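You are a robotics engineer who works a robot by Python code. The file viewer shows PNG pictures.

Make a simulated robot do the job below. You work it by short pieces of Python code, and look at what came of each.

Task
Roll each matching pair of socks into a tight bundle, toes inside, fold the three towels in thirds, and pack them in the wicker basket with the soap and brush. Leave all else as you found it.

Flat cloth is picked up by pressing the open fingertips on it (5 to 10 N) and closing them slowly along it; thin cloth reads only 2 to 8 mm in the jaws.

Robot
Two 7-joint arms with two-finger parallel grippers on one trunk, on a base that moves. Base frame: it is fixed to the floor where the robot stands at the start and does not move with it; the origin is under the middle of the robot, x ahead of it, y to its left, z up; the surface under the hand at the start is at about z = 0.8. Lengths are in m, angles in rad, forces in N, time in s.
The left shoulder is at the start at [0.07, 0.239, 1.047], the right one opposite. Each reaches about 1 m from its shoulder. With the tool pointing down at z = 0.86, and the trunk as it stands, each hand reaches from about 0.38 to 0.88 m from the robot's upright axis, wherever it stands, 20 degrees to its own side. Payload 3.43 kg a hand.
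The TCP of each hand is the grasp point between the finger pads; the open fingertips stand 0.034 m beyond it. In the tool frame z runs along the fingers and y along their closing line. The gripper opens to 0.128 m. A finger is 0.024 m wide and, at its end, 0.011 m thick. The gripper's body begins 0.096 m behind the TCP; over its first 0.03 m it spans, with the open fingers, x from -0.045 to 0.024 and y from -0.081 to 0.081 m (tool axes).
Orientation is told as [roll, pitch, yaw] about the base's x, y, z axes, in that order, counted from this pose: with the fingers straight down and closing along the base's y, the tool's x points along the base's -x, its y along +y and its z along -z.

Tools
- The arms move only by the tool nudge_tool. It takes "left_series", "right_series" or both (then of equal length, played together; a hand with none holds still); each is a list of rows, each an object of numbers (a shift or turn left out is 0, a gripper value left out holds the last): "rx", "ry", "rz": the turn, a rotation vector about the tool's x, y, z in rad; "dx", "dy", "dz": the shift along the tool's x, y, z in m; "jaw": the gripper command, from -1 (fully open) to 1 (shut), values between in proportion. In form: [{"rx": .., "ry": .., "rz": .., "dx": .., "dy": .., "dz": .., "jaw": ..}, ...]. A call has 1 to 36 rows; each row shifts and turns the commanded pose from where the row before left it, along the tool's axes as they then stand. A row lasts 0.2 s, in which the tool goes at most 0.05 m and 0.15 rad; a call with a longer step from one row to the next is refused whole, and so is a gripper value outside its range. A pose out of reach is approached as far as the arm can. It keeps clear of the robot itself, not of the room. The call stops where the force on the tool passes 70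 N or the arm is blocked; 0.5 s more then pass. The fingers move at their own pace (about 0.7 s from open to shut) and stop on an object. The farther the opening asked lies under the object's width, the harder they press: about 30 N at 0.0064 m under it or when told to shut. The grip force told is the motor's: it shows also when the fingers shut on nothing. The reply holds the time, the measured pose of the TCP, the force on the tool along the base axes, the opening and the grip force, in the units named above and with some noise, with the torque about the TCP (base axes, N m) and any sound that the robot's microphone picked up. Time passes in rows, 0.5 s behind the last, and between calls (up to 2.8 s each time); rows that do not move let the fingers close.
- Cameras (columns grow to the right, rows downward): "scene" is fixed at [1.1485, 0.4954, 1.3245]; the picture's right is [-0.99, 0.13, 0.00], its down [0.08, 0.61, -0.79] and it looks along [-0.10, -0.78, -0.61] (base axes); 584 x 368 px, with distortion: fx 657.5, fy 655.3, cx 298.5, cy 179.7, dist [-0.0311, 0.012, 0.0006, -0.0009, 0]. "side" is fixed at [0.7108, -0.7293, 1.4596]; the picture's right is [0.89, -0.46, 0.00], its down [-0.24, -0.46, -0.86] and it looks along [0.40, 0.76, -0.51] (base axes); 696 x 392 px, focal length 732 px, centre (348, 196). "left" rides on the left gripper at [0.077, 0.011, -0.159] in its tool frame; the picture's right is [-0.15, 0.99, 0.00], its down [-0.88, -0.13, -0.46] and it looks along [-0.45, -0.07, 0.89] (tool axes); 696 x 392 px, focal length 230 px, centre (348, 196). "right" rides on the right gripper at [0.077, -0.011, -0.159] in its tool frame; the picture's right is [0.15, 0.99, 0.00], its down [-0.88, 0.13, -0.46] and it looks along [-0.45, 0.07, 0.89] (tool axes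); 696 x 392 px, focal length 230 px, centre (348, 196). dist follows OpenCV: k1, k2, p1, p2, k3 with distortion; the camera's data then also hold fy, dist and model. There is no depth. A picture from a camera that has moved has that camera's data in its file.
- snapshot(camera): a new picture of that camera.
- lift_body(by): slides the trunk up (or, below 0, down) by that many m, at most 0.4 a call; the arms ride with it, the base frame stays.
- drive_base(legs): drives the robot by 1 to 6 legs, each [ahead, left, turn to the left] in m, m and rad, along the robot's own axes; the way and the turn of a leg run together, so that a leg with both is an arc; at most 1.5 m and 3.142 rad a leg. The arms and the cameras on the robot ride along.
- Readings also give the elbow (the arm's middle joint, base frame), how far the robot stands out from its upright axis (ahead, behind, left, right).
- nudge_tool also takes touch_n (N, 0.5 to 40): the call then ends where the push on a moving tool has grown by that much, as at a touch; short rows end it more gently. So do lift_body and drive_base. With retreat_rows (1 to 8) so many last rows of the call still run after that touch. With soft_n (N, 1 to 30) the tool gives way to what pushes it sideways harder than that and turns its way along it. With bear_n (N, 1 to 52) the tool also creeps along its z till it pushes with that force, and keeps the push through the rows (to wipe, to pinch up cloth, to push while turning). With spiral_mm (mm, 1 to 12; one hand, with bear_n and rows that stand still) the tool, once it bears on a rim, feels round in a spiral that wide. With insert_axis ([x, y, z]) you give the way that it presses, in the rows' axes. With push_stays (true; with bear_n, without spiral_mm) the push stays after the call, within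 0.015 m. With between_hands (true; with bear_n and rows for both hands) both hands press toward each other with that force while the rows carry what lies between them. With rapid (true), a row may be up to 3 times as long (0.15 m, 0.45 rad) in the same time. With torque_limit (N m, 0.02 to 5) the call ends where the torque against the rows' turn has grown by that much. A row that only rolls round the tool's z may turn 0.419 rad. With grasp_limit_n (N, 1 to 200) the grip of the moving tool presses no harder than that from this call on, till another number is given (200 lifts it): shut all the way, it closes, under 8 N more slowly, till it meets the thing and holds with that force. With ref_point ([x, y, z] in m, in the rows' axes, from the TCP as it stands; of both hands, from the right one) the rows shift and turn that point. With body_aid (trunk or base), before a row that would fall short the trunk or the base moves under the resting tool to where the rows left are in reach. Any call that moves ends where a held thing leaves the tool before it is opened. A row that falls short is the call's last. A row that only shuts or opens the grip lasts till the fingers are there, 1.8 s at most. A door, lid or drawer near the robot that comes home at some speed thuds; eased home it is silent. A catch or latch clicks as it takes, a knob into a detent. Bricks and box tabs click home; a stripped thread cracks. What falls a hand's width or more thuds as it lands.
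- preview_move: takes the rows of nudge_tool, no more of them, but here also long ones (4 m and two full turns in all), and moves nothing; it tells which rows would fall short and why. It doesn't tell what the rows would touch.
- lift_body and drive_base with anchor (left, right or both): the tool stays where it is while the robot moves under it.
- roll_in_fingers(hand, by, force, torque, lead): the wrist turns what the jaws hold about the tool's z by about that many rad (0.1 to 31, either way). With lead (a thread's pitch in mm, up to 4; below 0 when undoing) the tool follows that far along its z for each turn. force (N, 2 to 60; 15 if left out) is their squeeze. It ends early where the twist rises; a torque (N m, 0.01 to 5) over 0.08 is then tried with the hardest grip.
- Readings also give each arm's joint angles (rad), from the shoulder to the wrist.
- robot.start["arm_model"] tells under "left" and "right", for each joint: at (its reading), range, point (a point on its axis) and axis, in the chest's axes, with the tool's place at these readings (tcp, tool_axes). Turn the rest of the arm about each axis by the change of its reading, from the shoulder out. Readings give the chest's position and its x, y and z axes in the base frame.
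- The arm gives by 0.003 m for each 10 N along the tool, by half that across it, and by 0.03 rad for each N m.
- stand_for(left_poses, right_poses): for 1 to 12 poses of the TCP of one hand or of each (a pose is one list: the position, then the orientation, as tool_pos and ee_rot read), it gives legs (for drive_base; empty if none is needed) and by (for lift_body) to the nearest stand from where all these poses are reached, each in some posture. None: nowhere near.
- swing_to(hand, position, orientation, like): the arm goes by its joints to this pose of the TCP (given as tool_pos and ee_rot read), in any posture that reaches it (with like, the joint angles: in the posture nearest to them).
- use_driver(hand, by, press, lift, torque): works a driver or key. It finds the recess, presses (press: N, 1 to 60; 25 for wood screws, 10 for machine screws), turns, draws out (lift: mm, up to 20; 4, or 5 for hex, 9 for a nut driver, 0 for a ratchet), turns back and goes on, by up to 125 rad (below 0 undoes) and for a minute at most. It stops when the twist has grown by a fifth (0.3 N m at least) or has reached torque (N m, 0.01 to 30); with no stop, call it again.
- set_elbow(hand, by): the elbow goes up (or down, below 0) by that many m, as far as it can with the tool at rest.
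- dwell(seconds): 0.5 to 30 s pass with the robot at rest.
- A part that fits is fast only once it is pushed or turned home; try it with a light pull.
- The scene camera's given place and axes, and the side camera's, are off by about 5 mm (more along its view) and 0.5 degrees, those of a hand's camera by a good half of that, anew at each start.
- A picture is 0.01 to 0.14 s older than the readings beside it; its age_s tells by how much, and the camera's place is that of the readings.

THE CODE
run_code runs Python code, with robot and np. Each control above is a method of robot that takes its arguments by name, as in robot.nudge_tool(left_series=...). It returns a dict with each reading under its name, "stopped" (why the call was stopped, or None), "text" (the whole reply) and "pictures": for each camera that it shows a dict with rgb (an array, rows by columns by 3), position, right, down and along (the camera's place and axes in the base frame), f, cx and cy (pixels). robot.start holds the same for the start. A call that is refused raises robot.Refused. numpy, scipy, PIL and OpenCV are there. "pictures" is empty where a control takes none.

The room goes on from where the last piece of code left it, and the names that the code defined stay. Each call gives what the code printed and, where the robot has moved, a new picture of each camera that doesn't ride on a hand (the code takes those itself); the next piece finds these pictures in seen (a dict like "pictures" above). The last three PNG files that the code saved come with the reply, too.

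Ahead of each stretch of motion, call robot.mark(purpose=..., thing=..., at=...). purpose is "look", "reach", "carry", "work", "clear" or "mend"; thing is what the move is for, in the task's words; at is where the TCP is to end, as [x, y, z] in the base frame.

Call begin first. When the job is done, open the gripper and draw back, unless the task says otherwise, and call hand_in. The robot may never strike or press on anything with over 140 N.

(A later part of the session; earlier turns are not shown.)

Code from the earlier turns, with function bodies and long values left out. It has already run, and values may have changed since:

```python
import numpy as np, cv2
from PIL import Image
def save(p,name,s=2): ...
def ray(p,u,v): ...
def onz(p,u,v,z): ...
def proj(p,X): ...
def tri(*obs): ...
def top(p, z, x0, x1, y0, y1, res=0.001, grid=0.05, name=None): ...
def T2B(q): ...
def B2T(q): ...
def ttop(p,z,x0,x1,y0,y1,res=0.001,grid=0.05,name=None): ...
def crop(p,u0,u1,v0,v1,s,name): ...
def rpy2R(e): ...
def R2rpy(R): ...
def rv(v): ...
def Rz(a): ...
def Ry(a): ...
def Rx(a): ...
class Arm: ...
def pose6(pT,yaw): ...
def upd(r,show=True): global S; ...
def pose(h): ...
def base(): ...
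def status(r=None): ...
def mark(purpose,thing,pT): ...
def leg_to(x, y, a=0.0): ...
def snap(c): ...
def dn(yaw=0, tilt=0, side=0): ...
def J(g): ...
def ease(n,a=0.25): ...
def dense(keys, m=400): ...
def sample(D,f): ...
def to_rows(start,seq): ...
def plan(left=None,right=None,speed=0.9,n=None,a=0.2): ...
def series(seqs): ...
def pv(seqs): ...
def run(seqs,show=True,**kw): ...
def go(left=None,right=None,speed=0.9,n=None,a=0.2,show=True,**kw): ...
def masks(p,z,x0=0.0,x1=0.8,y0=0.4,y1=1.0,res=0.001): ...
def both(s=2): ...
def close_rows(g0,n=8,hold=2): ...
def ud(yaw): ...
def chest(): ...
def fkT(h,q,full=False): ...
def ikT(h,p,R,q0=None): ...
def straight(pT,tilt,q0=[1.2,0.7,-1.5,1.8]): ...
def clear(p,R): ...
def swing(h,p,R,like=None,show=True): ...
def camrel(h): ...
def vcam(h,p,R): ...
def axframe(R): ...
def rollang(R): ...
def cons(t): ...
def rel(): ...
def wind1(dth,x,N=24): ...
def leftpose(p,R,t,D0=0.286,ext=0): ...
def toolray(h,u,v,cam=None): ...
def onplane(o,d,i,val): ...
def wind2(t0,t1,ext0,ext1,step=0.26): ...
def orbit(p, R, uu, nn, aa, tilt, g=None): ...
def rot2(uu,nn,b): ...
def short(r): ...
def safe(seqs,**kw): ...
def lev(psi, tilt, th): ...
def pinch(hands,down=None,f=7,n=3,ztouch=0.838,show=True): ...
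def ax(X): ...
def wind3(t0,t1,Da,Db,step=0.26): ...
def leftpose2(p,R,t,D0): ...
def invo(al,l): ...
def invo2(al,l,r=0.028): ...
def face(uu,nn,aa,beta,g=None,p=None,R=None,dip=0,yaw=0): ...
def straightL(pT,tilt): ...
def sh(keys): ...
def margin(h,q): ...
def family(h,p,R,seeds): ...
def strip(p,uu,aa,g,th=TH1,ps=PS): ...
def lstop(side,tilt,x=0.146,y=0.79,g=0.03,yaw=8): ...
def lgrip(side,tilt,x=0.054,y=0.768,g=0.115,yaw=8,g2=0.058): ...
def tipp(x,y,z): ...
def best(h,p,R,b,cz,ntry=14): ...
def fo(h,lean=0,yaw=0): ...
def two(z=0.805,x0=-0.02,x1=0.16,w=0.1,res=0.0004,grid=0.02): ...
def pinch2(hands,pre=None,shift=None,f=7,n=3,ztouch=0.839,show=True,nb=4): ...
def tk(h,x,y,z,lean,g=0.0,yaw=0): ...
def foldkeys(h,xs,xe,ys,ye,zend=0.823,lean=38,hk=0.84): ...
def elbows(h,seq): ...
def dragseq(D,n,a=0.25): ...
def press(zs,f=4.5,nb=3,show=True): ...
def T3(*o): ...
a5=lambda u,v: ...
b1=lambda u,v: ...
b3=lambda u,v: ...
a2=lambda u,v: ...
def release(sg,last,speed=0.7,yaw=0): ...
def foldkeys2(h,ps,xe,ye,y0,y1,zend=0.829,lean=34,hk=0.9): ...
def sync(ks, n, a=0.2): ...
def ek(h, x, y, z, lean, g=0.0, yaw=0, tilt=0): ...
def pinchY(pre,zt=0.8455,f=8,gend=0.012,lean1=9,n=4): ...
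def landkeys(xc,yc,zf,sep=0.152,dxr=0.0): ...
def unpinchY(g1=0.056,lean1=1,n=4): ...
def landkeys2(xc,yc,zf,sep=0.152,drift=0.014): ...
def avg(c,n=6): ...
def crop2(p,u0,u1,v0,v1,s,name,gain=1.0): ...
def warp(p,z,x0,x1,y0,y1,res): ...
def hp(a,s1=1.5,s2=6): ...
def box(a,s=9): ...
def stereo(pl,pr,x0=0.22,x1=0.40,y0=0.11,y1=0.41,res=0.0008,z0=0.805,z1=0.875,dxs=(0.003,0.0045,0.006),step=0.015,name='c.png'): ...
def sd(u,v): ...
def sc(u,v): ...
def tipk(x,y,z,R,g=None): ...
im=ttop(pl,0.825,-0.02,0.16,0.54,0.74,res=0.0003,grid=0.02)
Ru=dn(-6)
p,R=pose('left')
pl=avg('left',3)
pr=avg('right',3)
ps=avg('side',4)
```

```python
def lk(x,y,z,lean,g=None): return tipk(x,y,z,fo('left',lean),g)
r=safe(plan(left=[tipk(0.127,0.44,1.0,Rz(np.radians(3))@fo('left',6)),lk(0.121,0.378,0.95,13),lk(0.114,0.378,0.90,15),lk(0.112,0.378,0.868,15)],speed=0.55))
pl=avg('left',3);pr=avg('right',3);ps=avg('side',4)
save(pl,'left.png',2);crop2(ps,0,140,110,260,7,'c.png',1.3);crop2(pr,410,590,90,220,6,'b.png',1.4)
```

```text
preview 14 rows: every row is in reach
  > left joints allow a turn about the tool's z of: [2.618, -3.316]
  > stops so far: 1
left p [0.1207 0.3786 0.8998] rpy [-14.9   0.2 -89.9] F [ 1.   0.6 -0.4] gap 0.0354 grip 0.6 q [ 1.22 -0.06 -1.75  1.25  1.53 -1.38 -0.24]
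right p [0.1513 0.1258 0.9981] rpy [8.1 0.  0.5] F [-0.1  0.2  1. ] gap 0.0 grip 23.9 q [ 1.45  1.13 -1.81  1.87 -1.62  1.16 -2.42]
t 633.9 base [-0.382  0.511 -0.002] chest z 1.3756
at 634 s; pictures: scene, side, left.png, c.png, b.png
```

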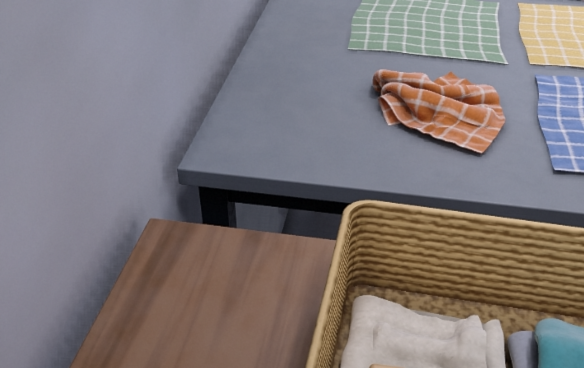

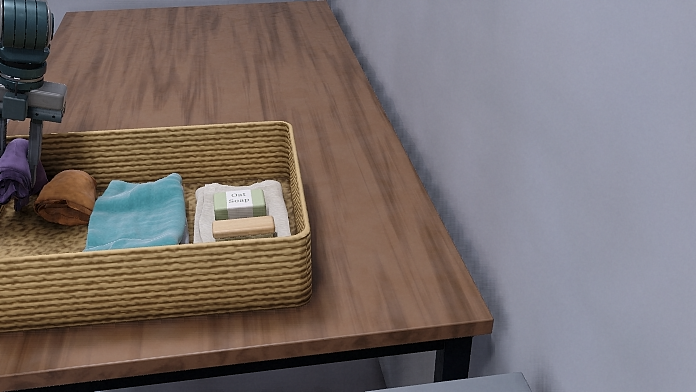

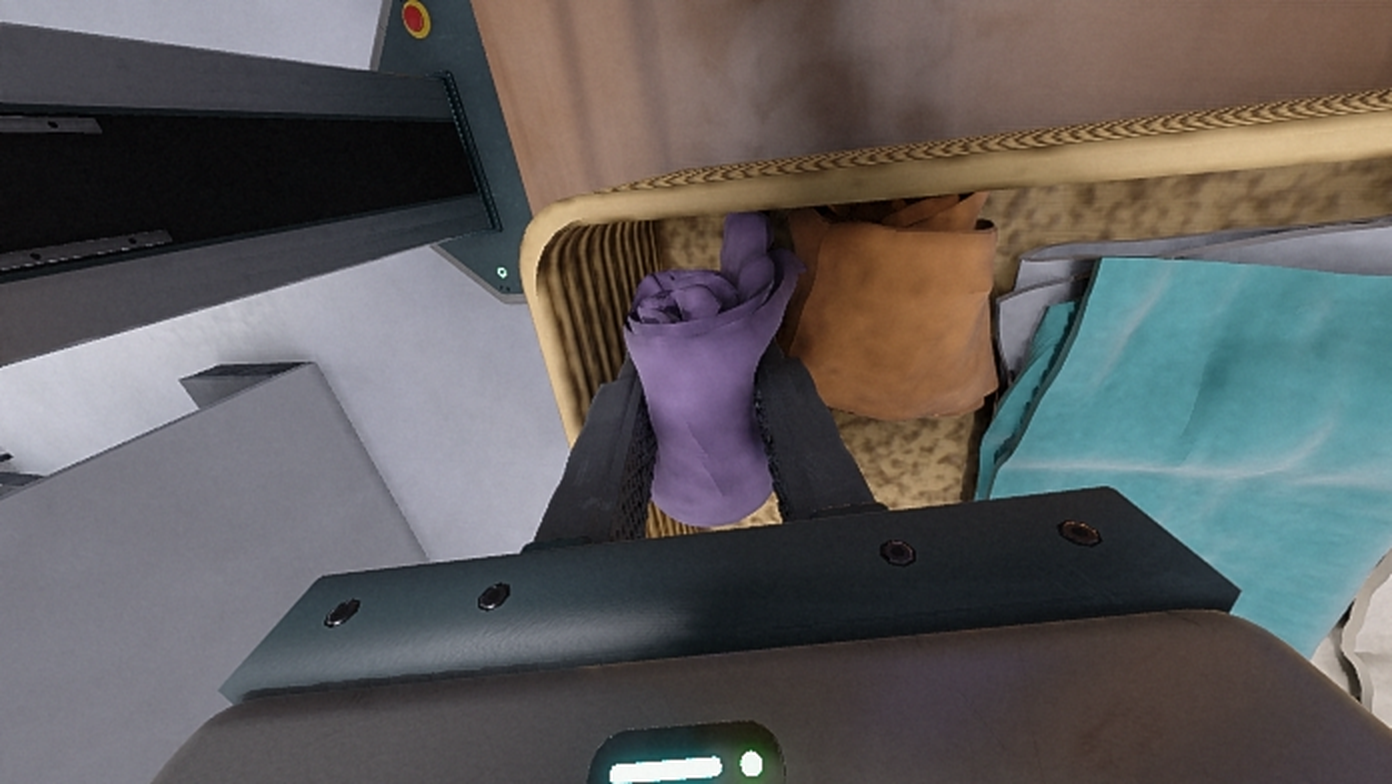

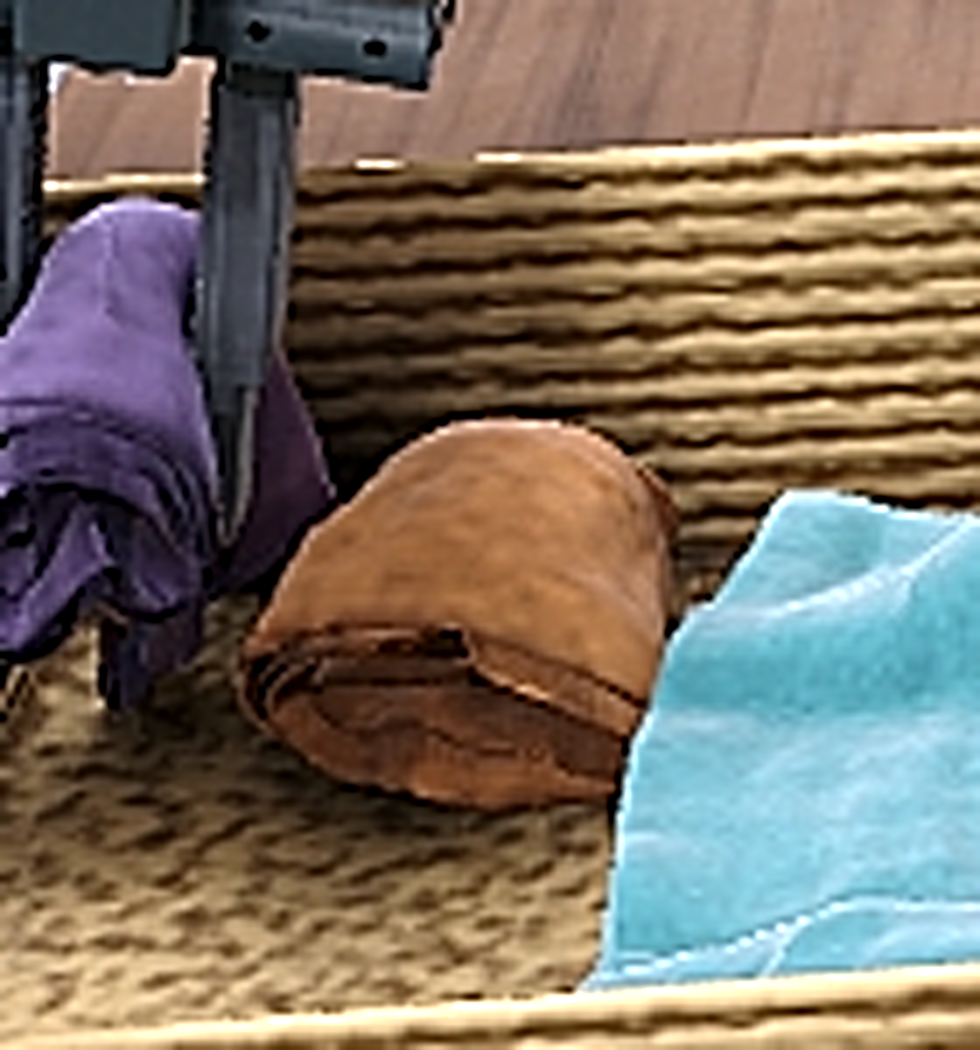

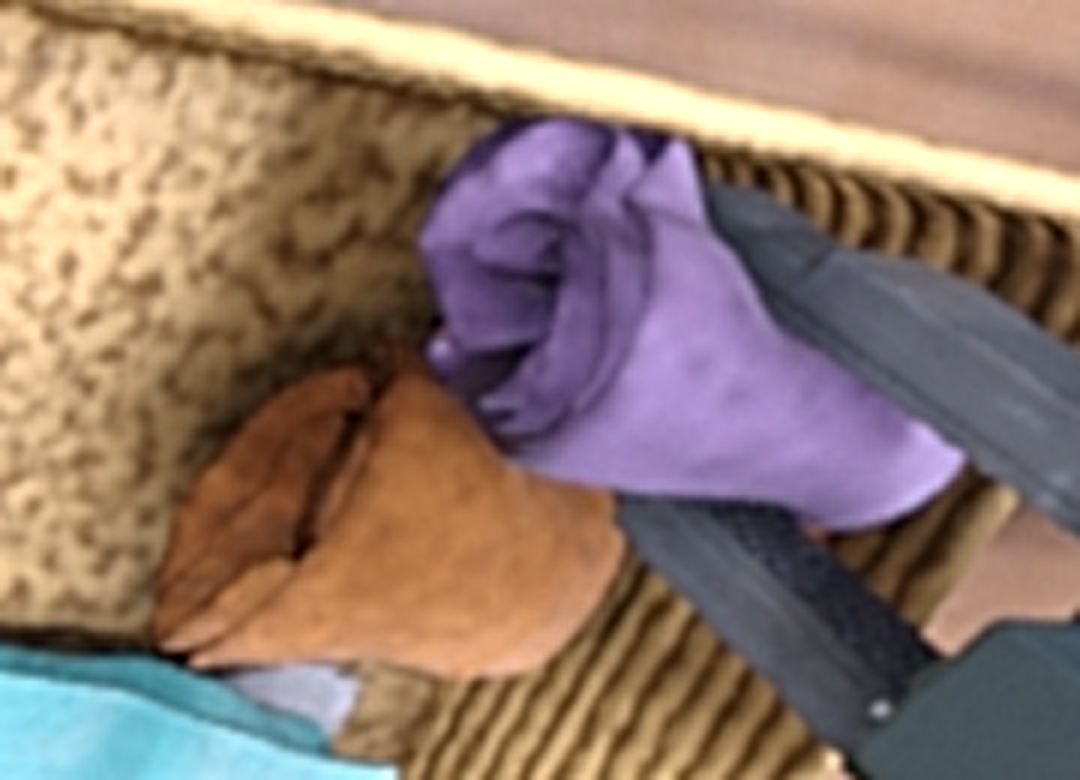

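```python
r=safe(plan(left=[lk(0.113,0.378,0.855,15),lk(0.124,0.379,0.84,13),lk(0.133,0.38,0.826,8),lk(0.131,0.383,0.817,3),lk(0.128,0.389,0.8155,2)],n=10))
pl=avg('left',3);pr=avg('right',3);ps=avg('side',4)
save(pl,'left.png',2);crop2(ps,0,140,110,260,7,'c.png',1.3);crop2(pr,410,590,90,220,6,'b.png',1.4)
```

```text
preview 10 rows: every row is in reach
  > left joints allow a turn about the tool's z of: [2.793, -3.665]
  > stops so far: 1
left p [0.1299 0.3892 0.8502] rpy [ -2.   0. -90.] F [ 1.1 -0.2  0.5] gap 0.0354 grip 0.6 q [ 1.19 -0.04 -1.86  1.35  1.28 -1.23 -0.08]
right p [0.1513 0.1257 0.9979] rpy [8.1 0.  0.5] F [-0.   0.1  1.1] gap 0.0 grip 24.0 q [ 1.45  1.13 -1.81  1.87 -1.62  1.16 -2.42]
t 637.0 base [-0.382  0.511 -0.002] chest z 1.3763
at 638 s; pictures: scene, side, left.png, c.png, b.png
```

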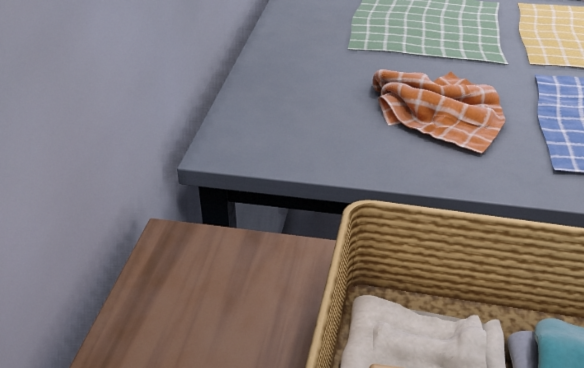

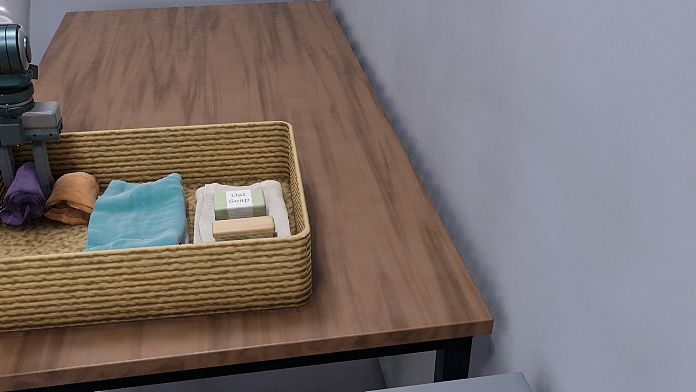

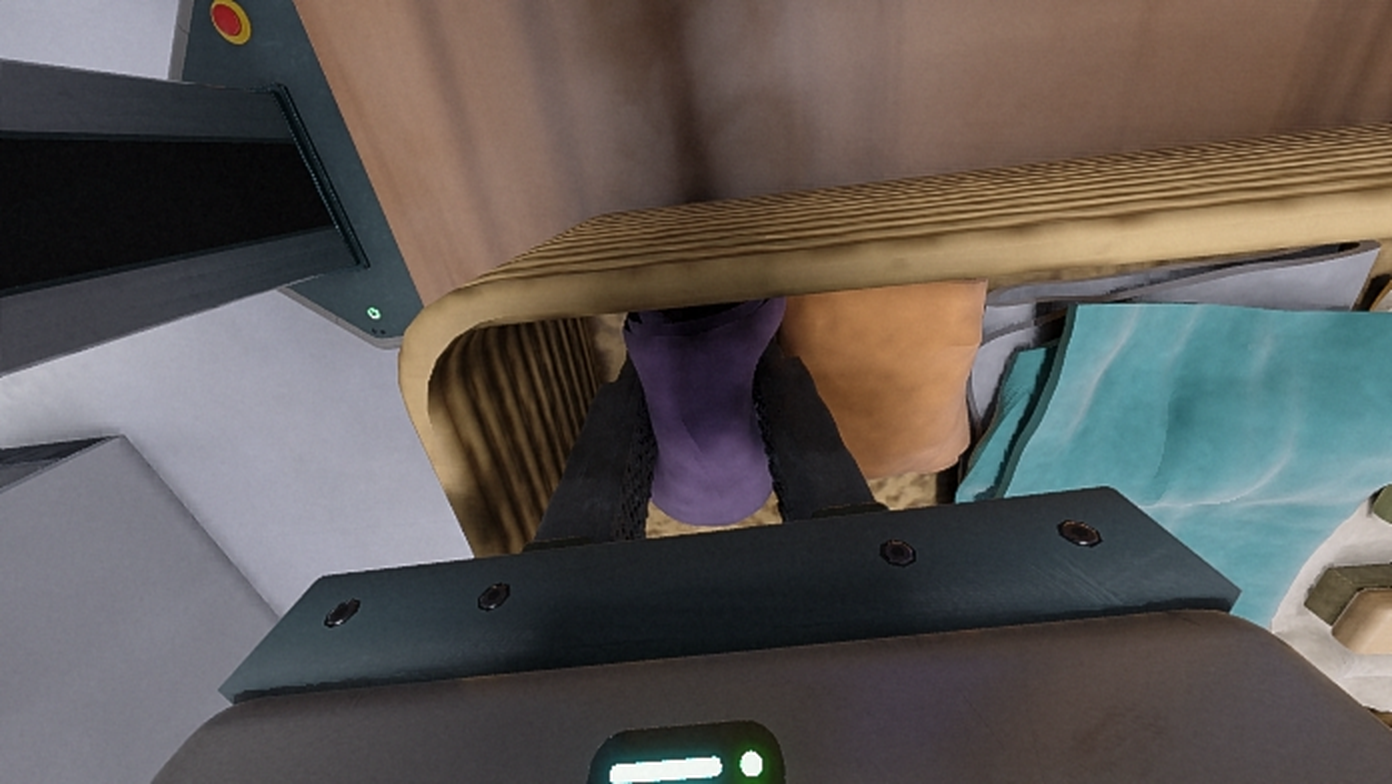

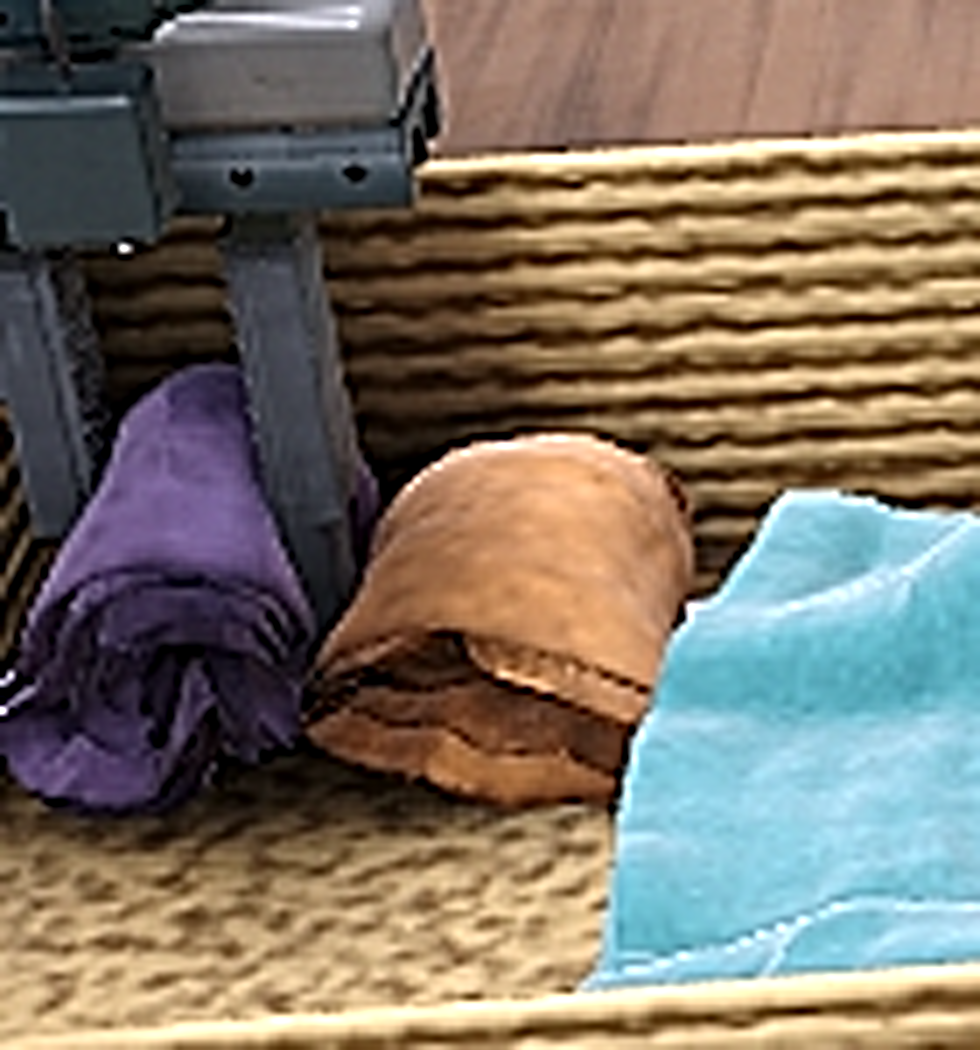

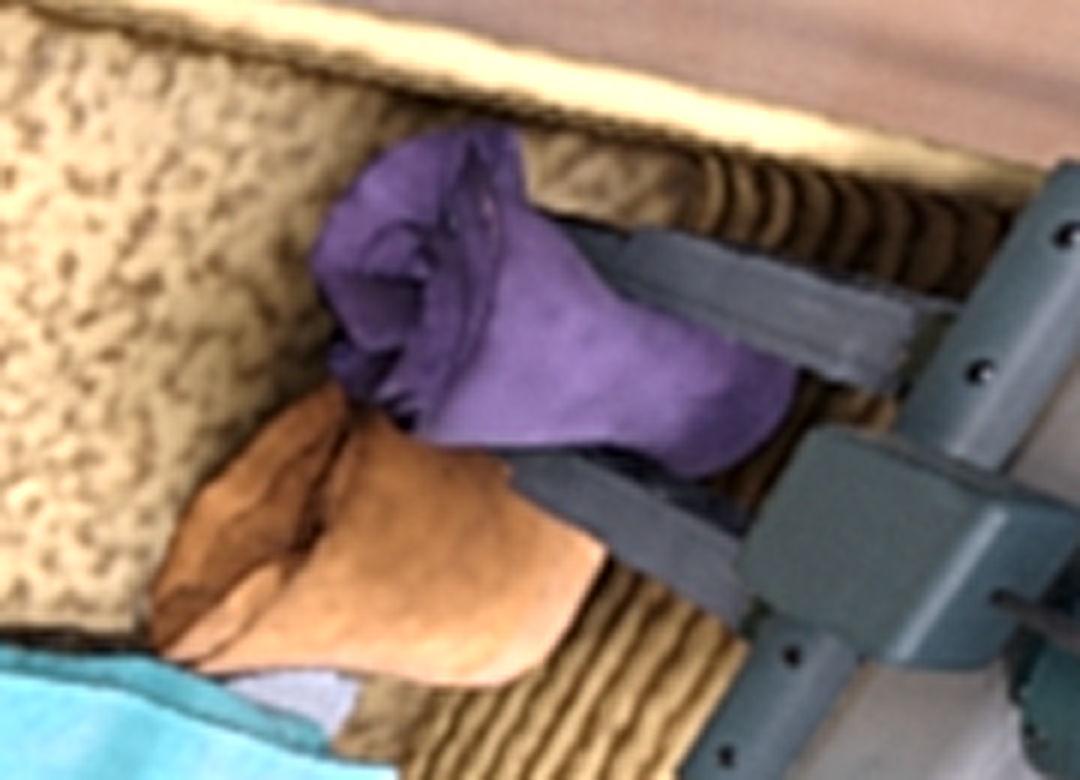

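```python
mark('clear','purple sock roll',[0.135,0.37,1.0])
p,R=pose('left')
sq=[(p+np.array([0.0,0.003,0]),R,0.046),(p+np.array([0.001,0.003,0]),R,0.057),(p+np.array([0.004,0.003,0.001]),R,0.068),(p+np.array([0.004,0.003,0.002]),R,0.068)]
r=safe({'left':sq},show=False)
r=safe(plan(left=[lk(0.133,0.392,0.85,2,0.07),lk(0.133,0.39,0.89,2,0.074),lk(0.138,0.37,0.965,1,0.08)],speed=0.5))
pl=avg('left',5);pr=avg('right',4);ps=avg('side',4)
save(pl,'left.png',2);crop2(ps,0,140,110,260,7,'c.png',1.3);crop2(pr,410,590,90,220,6,'b.png',1.4)
```

```text
preview 4 rows: every row is in reach
preview 8 rows: every row is in reach
  > left joints allow a turn about the tool's z of: [2.967, -3.316]
  > stops so far: 1
left p [0.1381 0.3705 0.9988] rpy [ -0.9   0.2 -89.8] F [ 1.   0.4 -1. ] gap 0.0792 grip 0.1 q [ 1.4  -0.03 -1.73  1.52  1.41 -1.41  0.01]
right p [0.1513 0.1258 0.9981] rpy [8.1 0.  0.5] F [0.1 0.3 1. ] gap 0.0 grip 23.5 q [ 1.45  1.13 -1.81  1.87 -1.62  1.16 -2.42]
t 641.0 base [-0.382  0.511 -0.002] chest z 1.3759
at 641 s; pictures: scene, side, left.png, c.png, b.png
```

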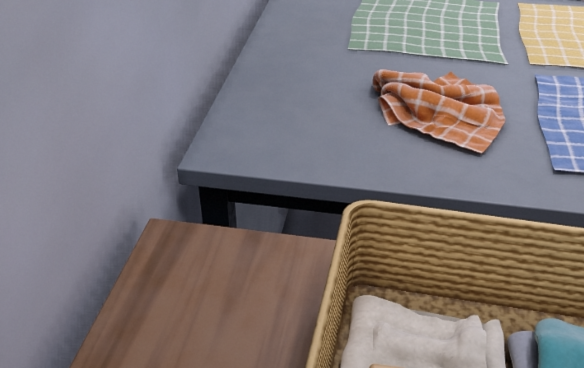

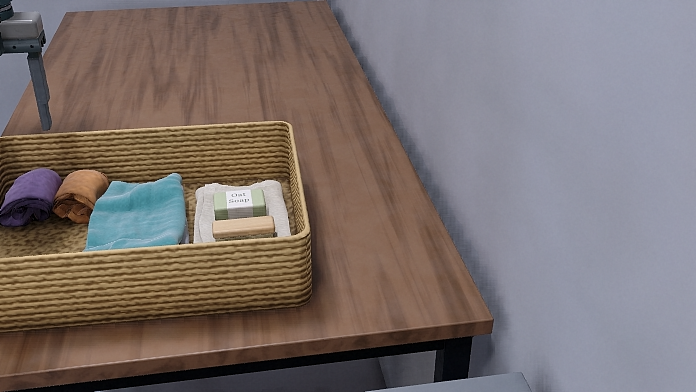

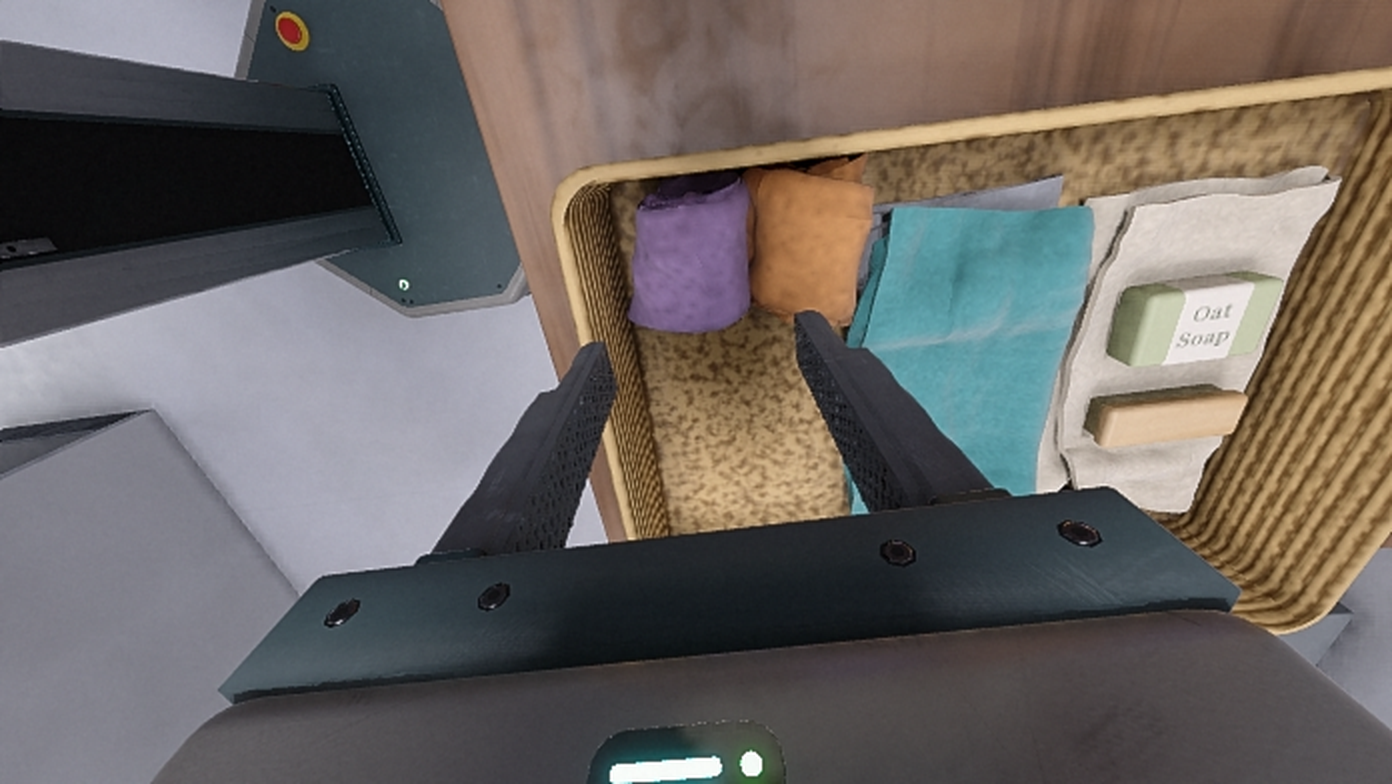

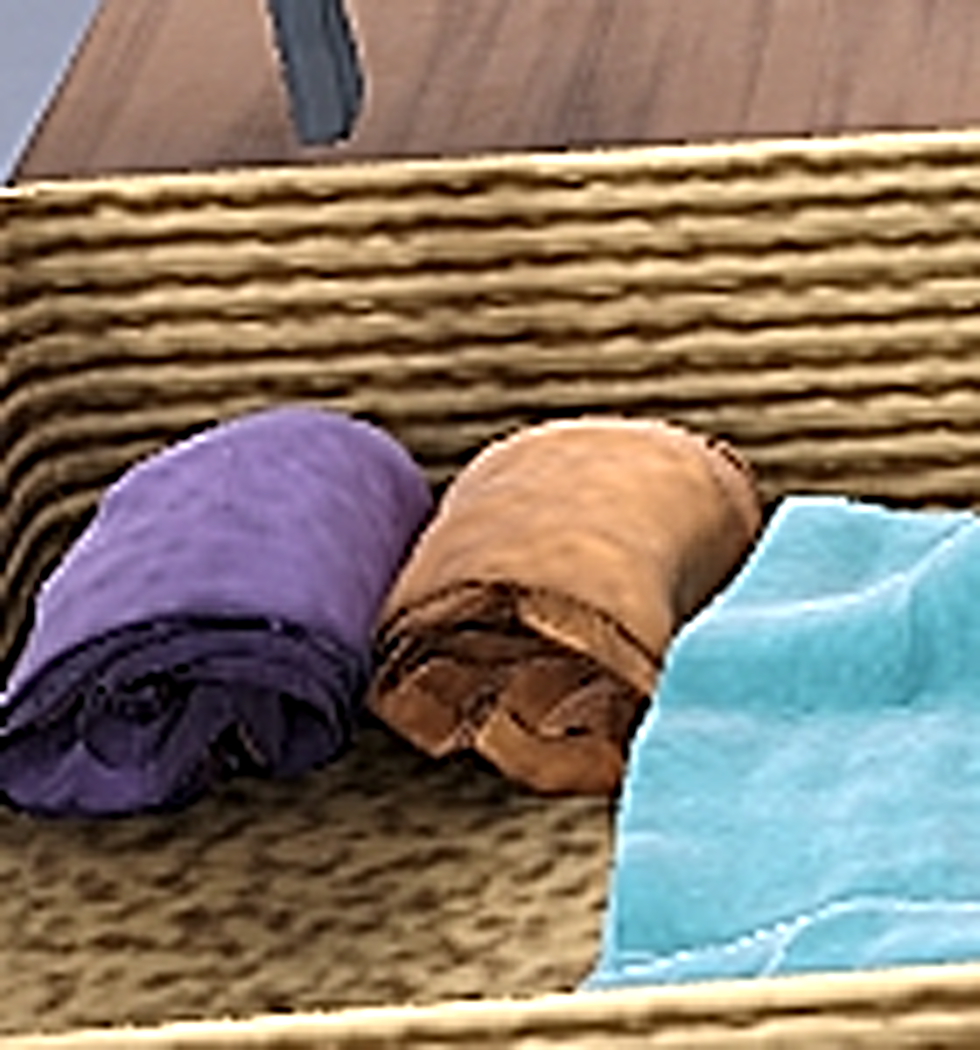

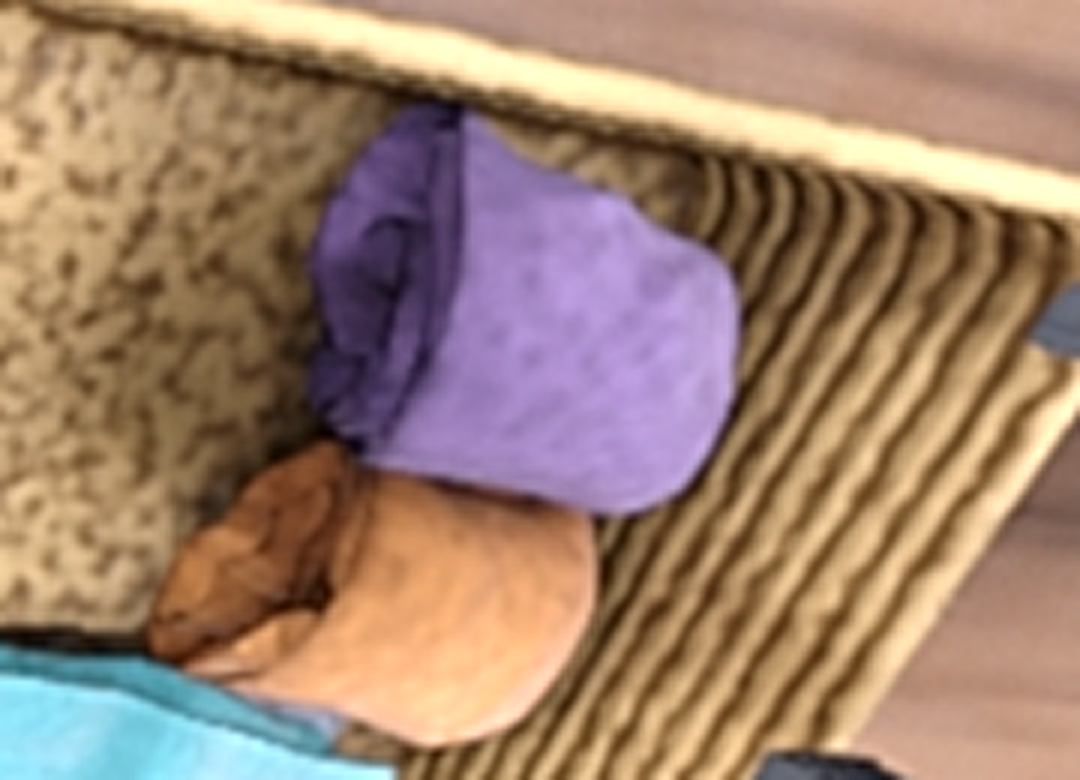

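```python
im=ttop(pl,0.84,0.04,0.60,0.06,0.47,res=0.0005,grid=0.02);Image.fromarray(np.clip(im*1.15,0,255).astype(np.uint8)).save('top.png')
crop2(pl,300,500,65,200,6,'a.png',1.3)
save(pr,'right.png',2)
```

```text
at 641 s; pictures: top.png, a.png, right.png
```

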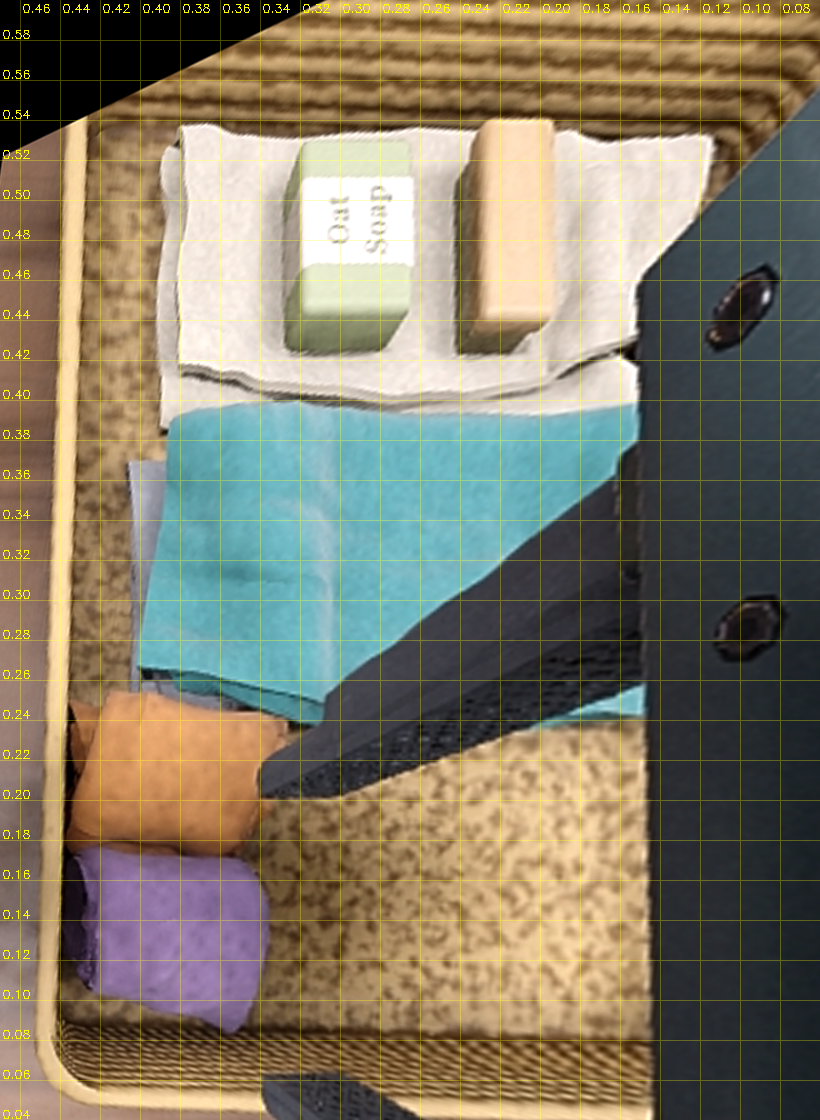

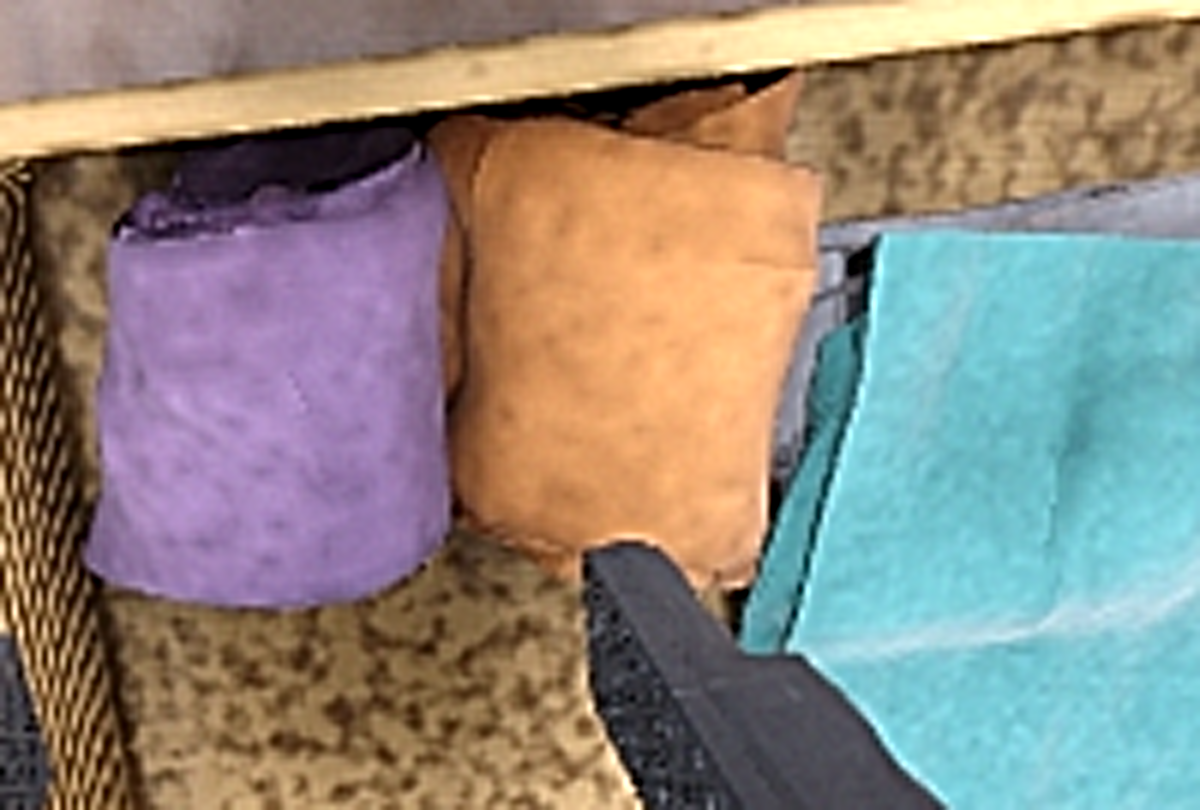

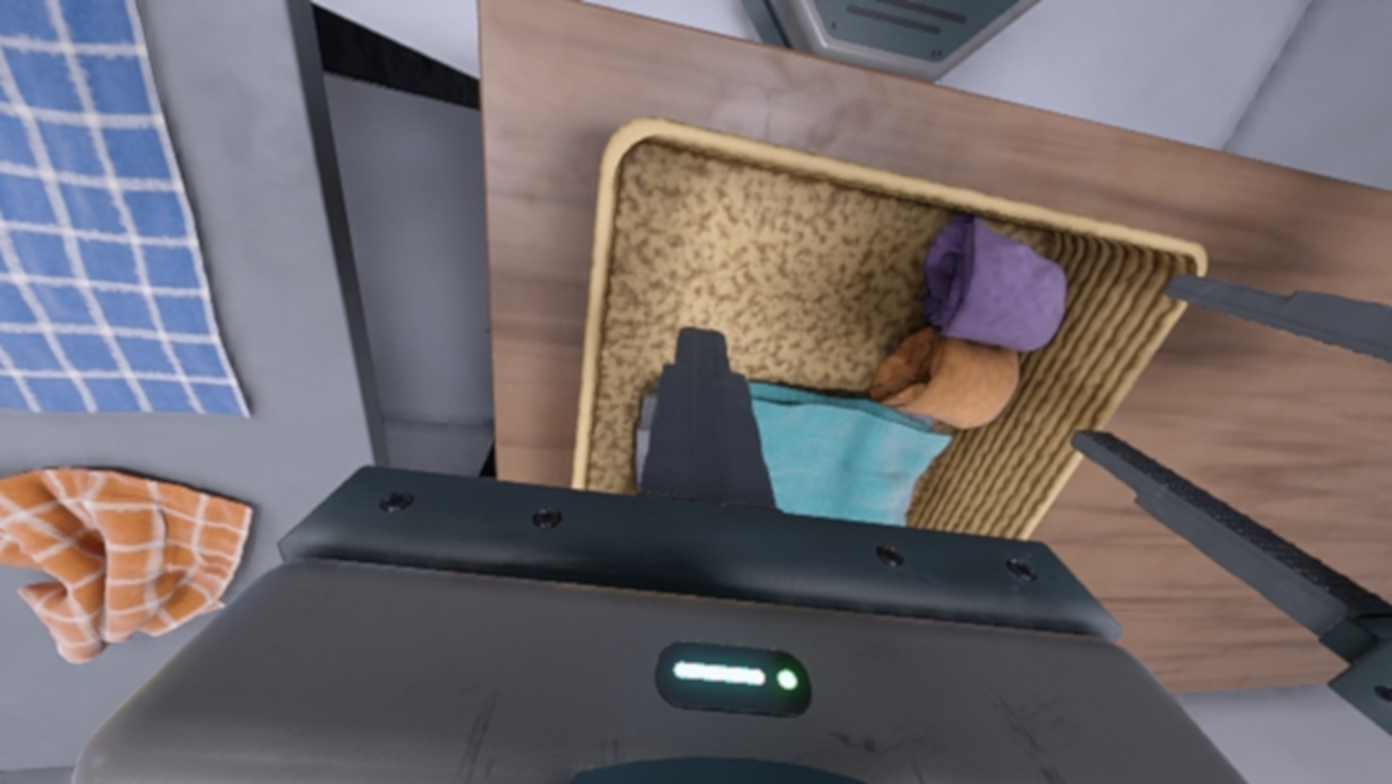

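```python
mark('clear','wicker basket',[0.03,0.58,1.12])
r=safe(plan(left=[tipk(0.10,0.46,1.04,dn(-75),0.11),tipk(0.03,0.58,1.085,dn(-55),0.128)],right=[tipk(0.10,0.14,1.04,dn(0,0,4),0.09),tipk(0.04,0.17,1.085,dn(0,5,0),0.128)],speed=0.8))
pl=avg('left',3);pr=avg('right',3)
save(pl,'left.png',2);save(pr,'right.png',2)
```

```text
preview 9 rows: every row is in reach
  > left joints allow a turn about the tool's z of: [3.84, -2.094]
  > right joints allow a turn about the tool's z of: [4.887, -1.047]
  > stops so far: 1
left p [0.0317 0.5804 1.1182] rpy [ -0.2  -0.2 -55. ] F [ 0.5  0.5 -1.2] gap 0.1263 grip 0.0 q [ 1.55  0.48 -1.62  2.31  1.52 -1.54  0.88]
right p [0.038  0.1706 1.1196] rpy [-0.1 -4.8 -0.1] F [-0.4  0.2  0.7] gap 0.1278 grip 0.1 q [ 1.67  1.24 -1.76  2.42 -1.7   1.46 -1.95]
t 643.2 base [-0.382  0.511 -0.002] chest z 1.3767
at 643 s; pictures: scene, side, left.png, right.png
```

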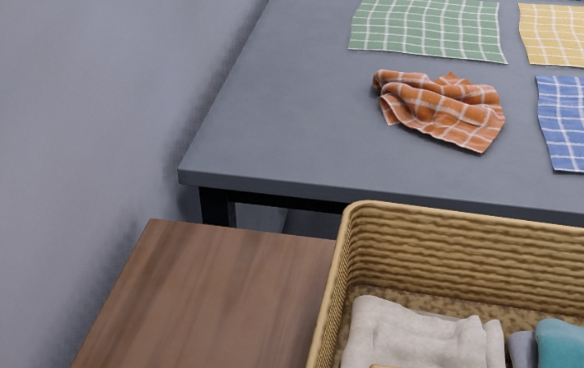

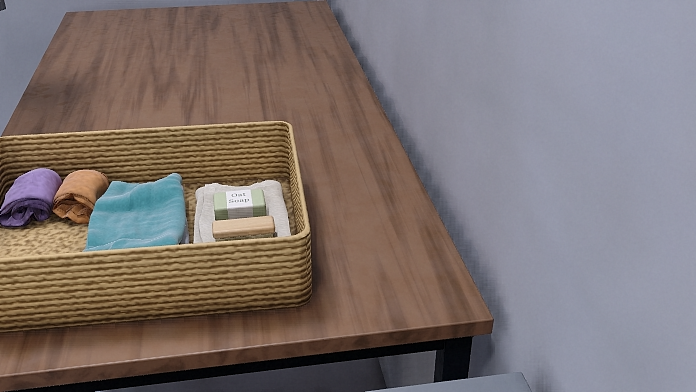

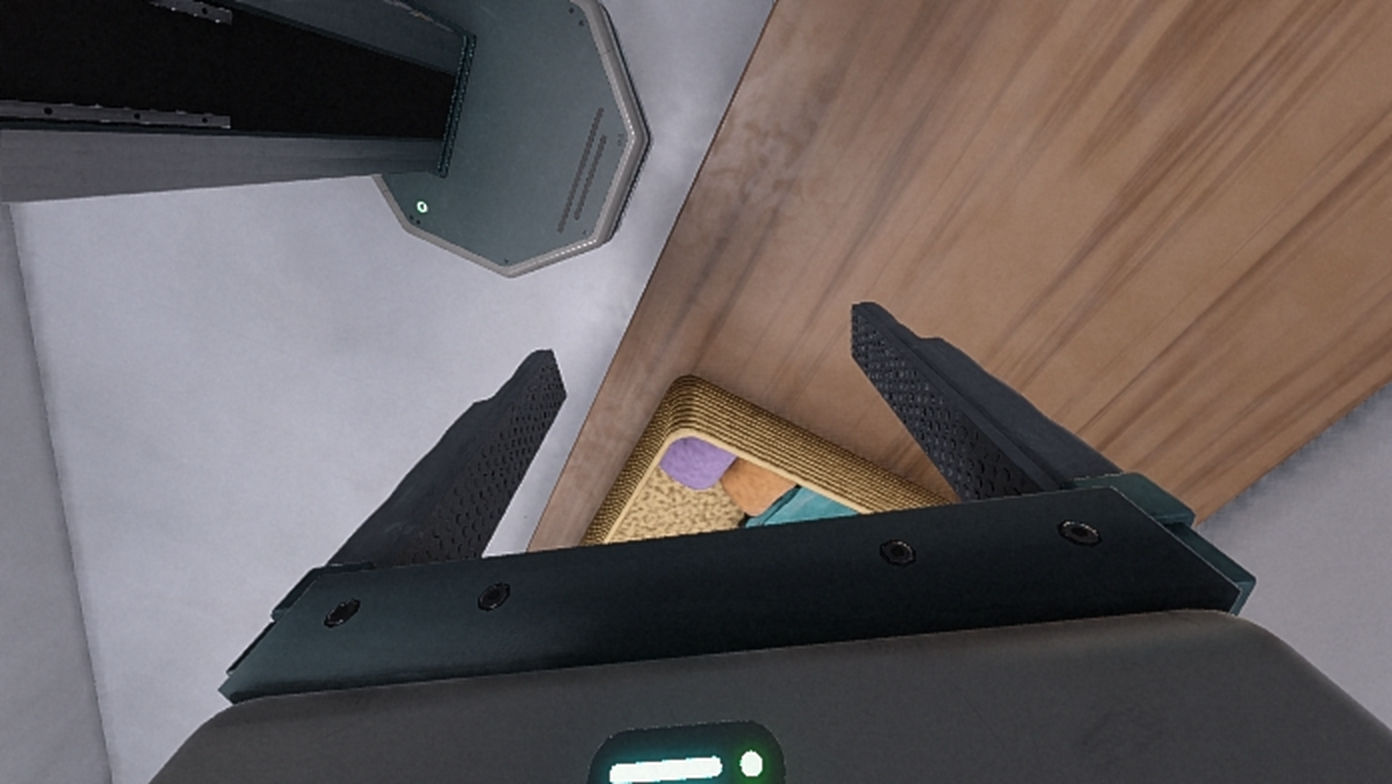

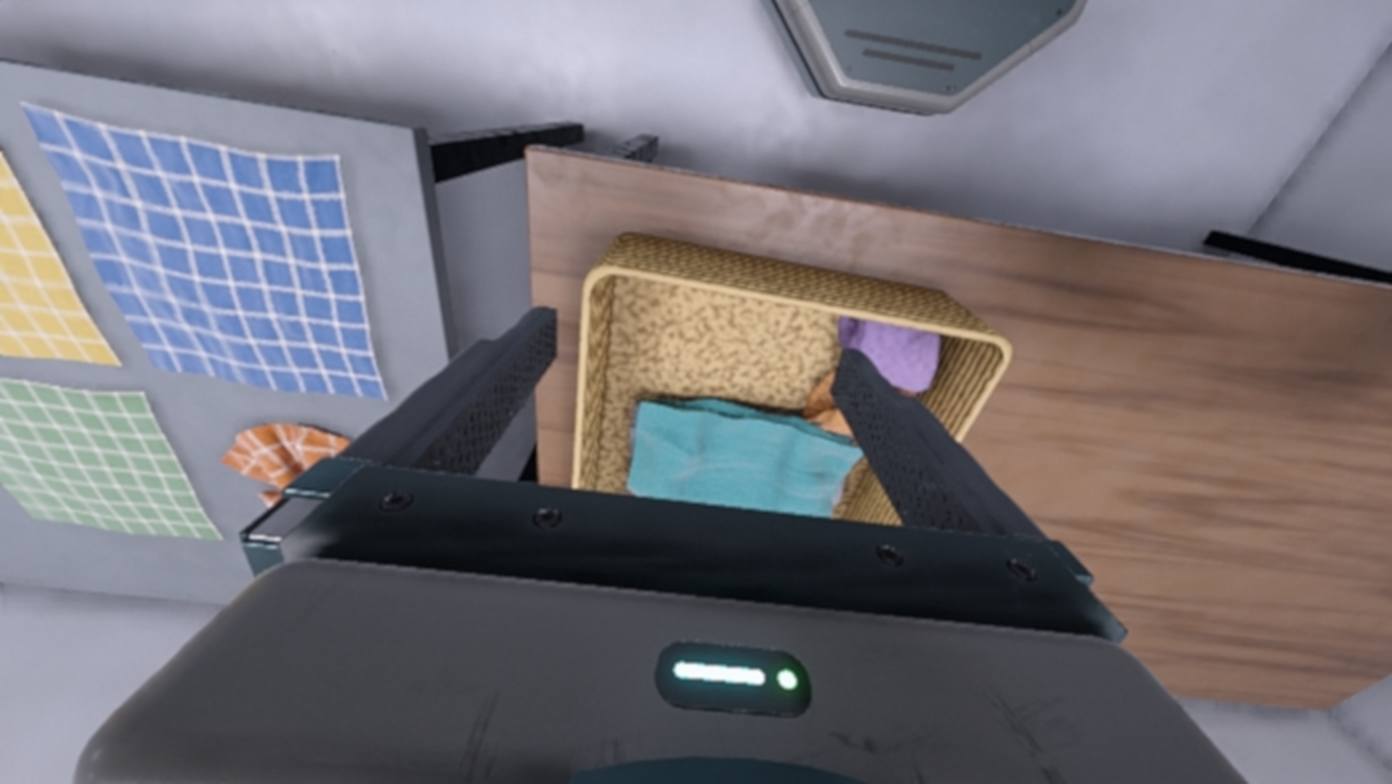

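Request:
hand_in()

```text
Handed in.
```

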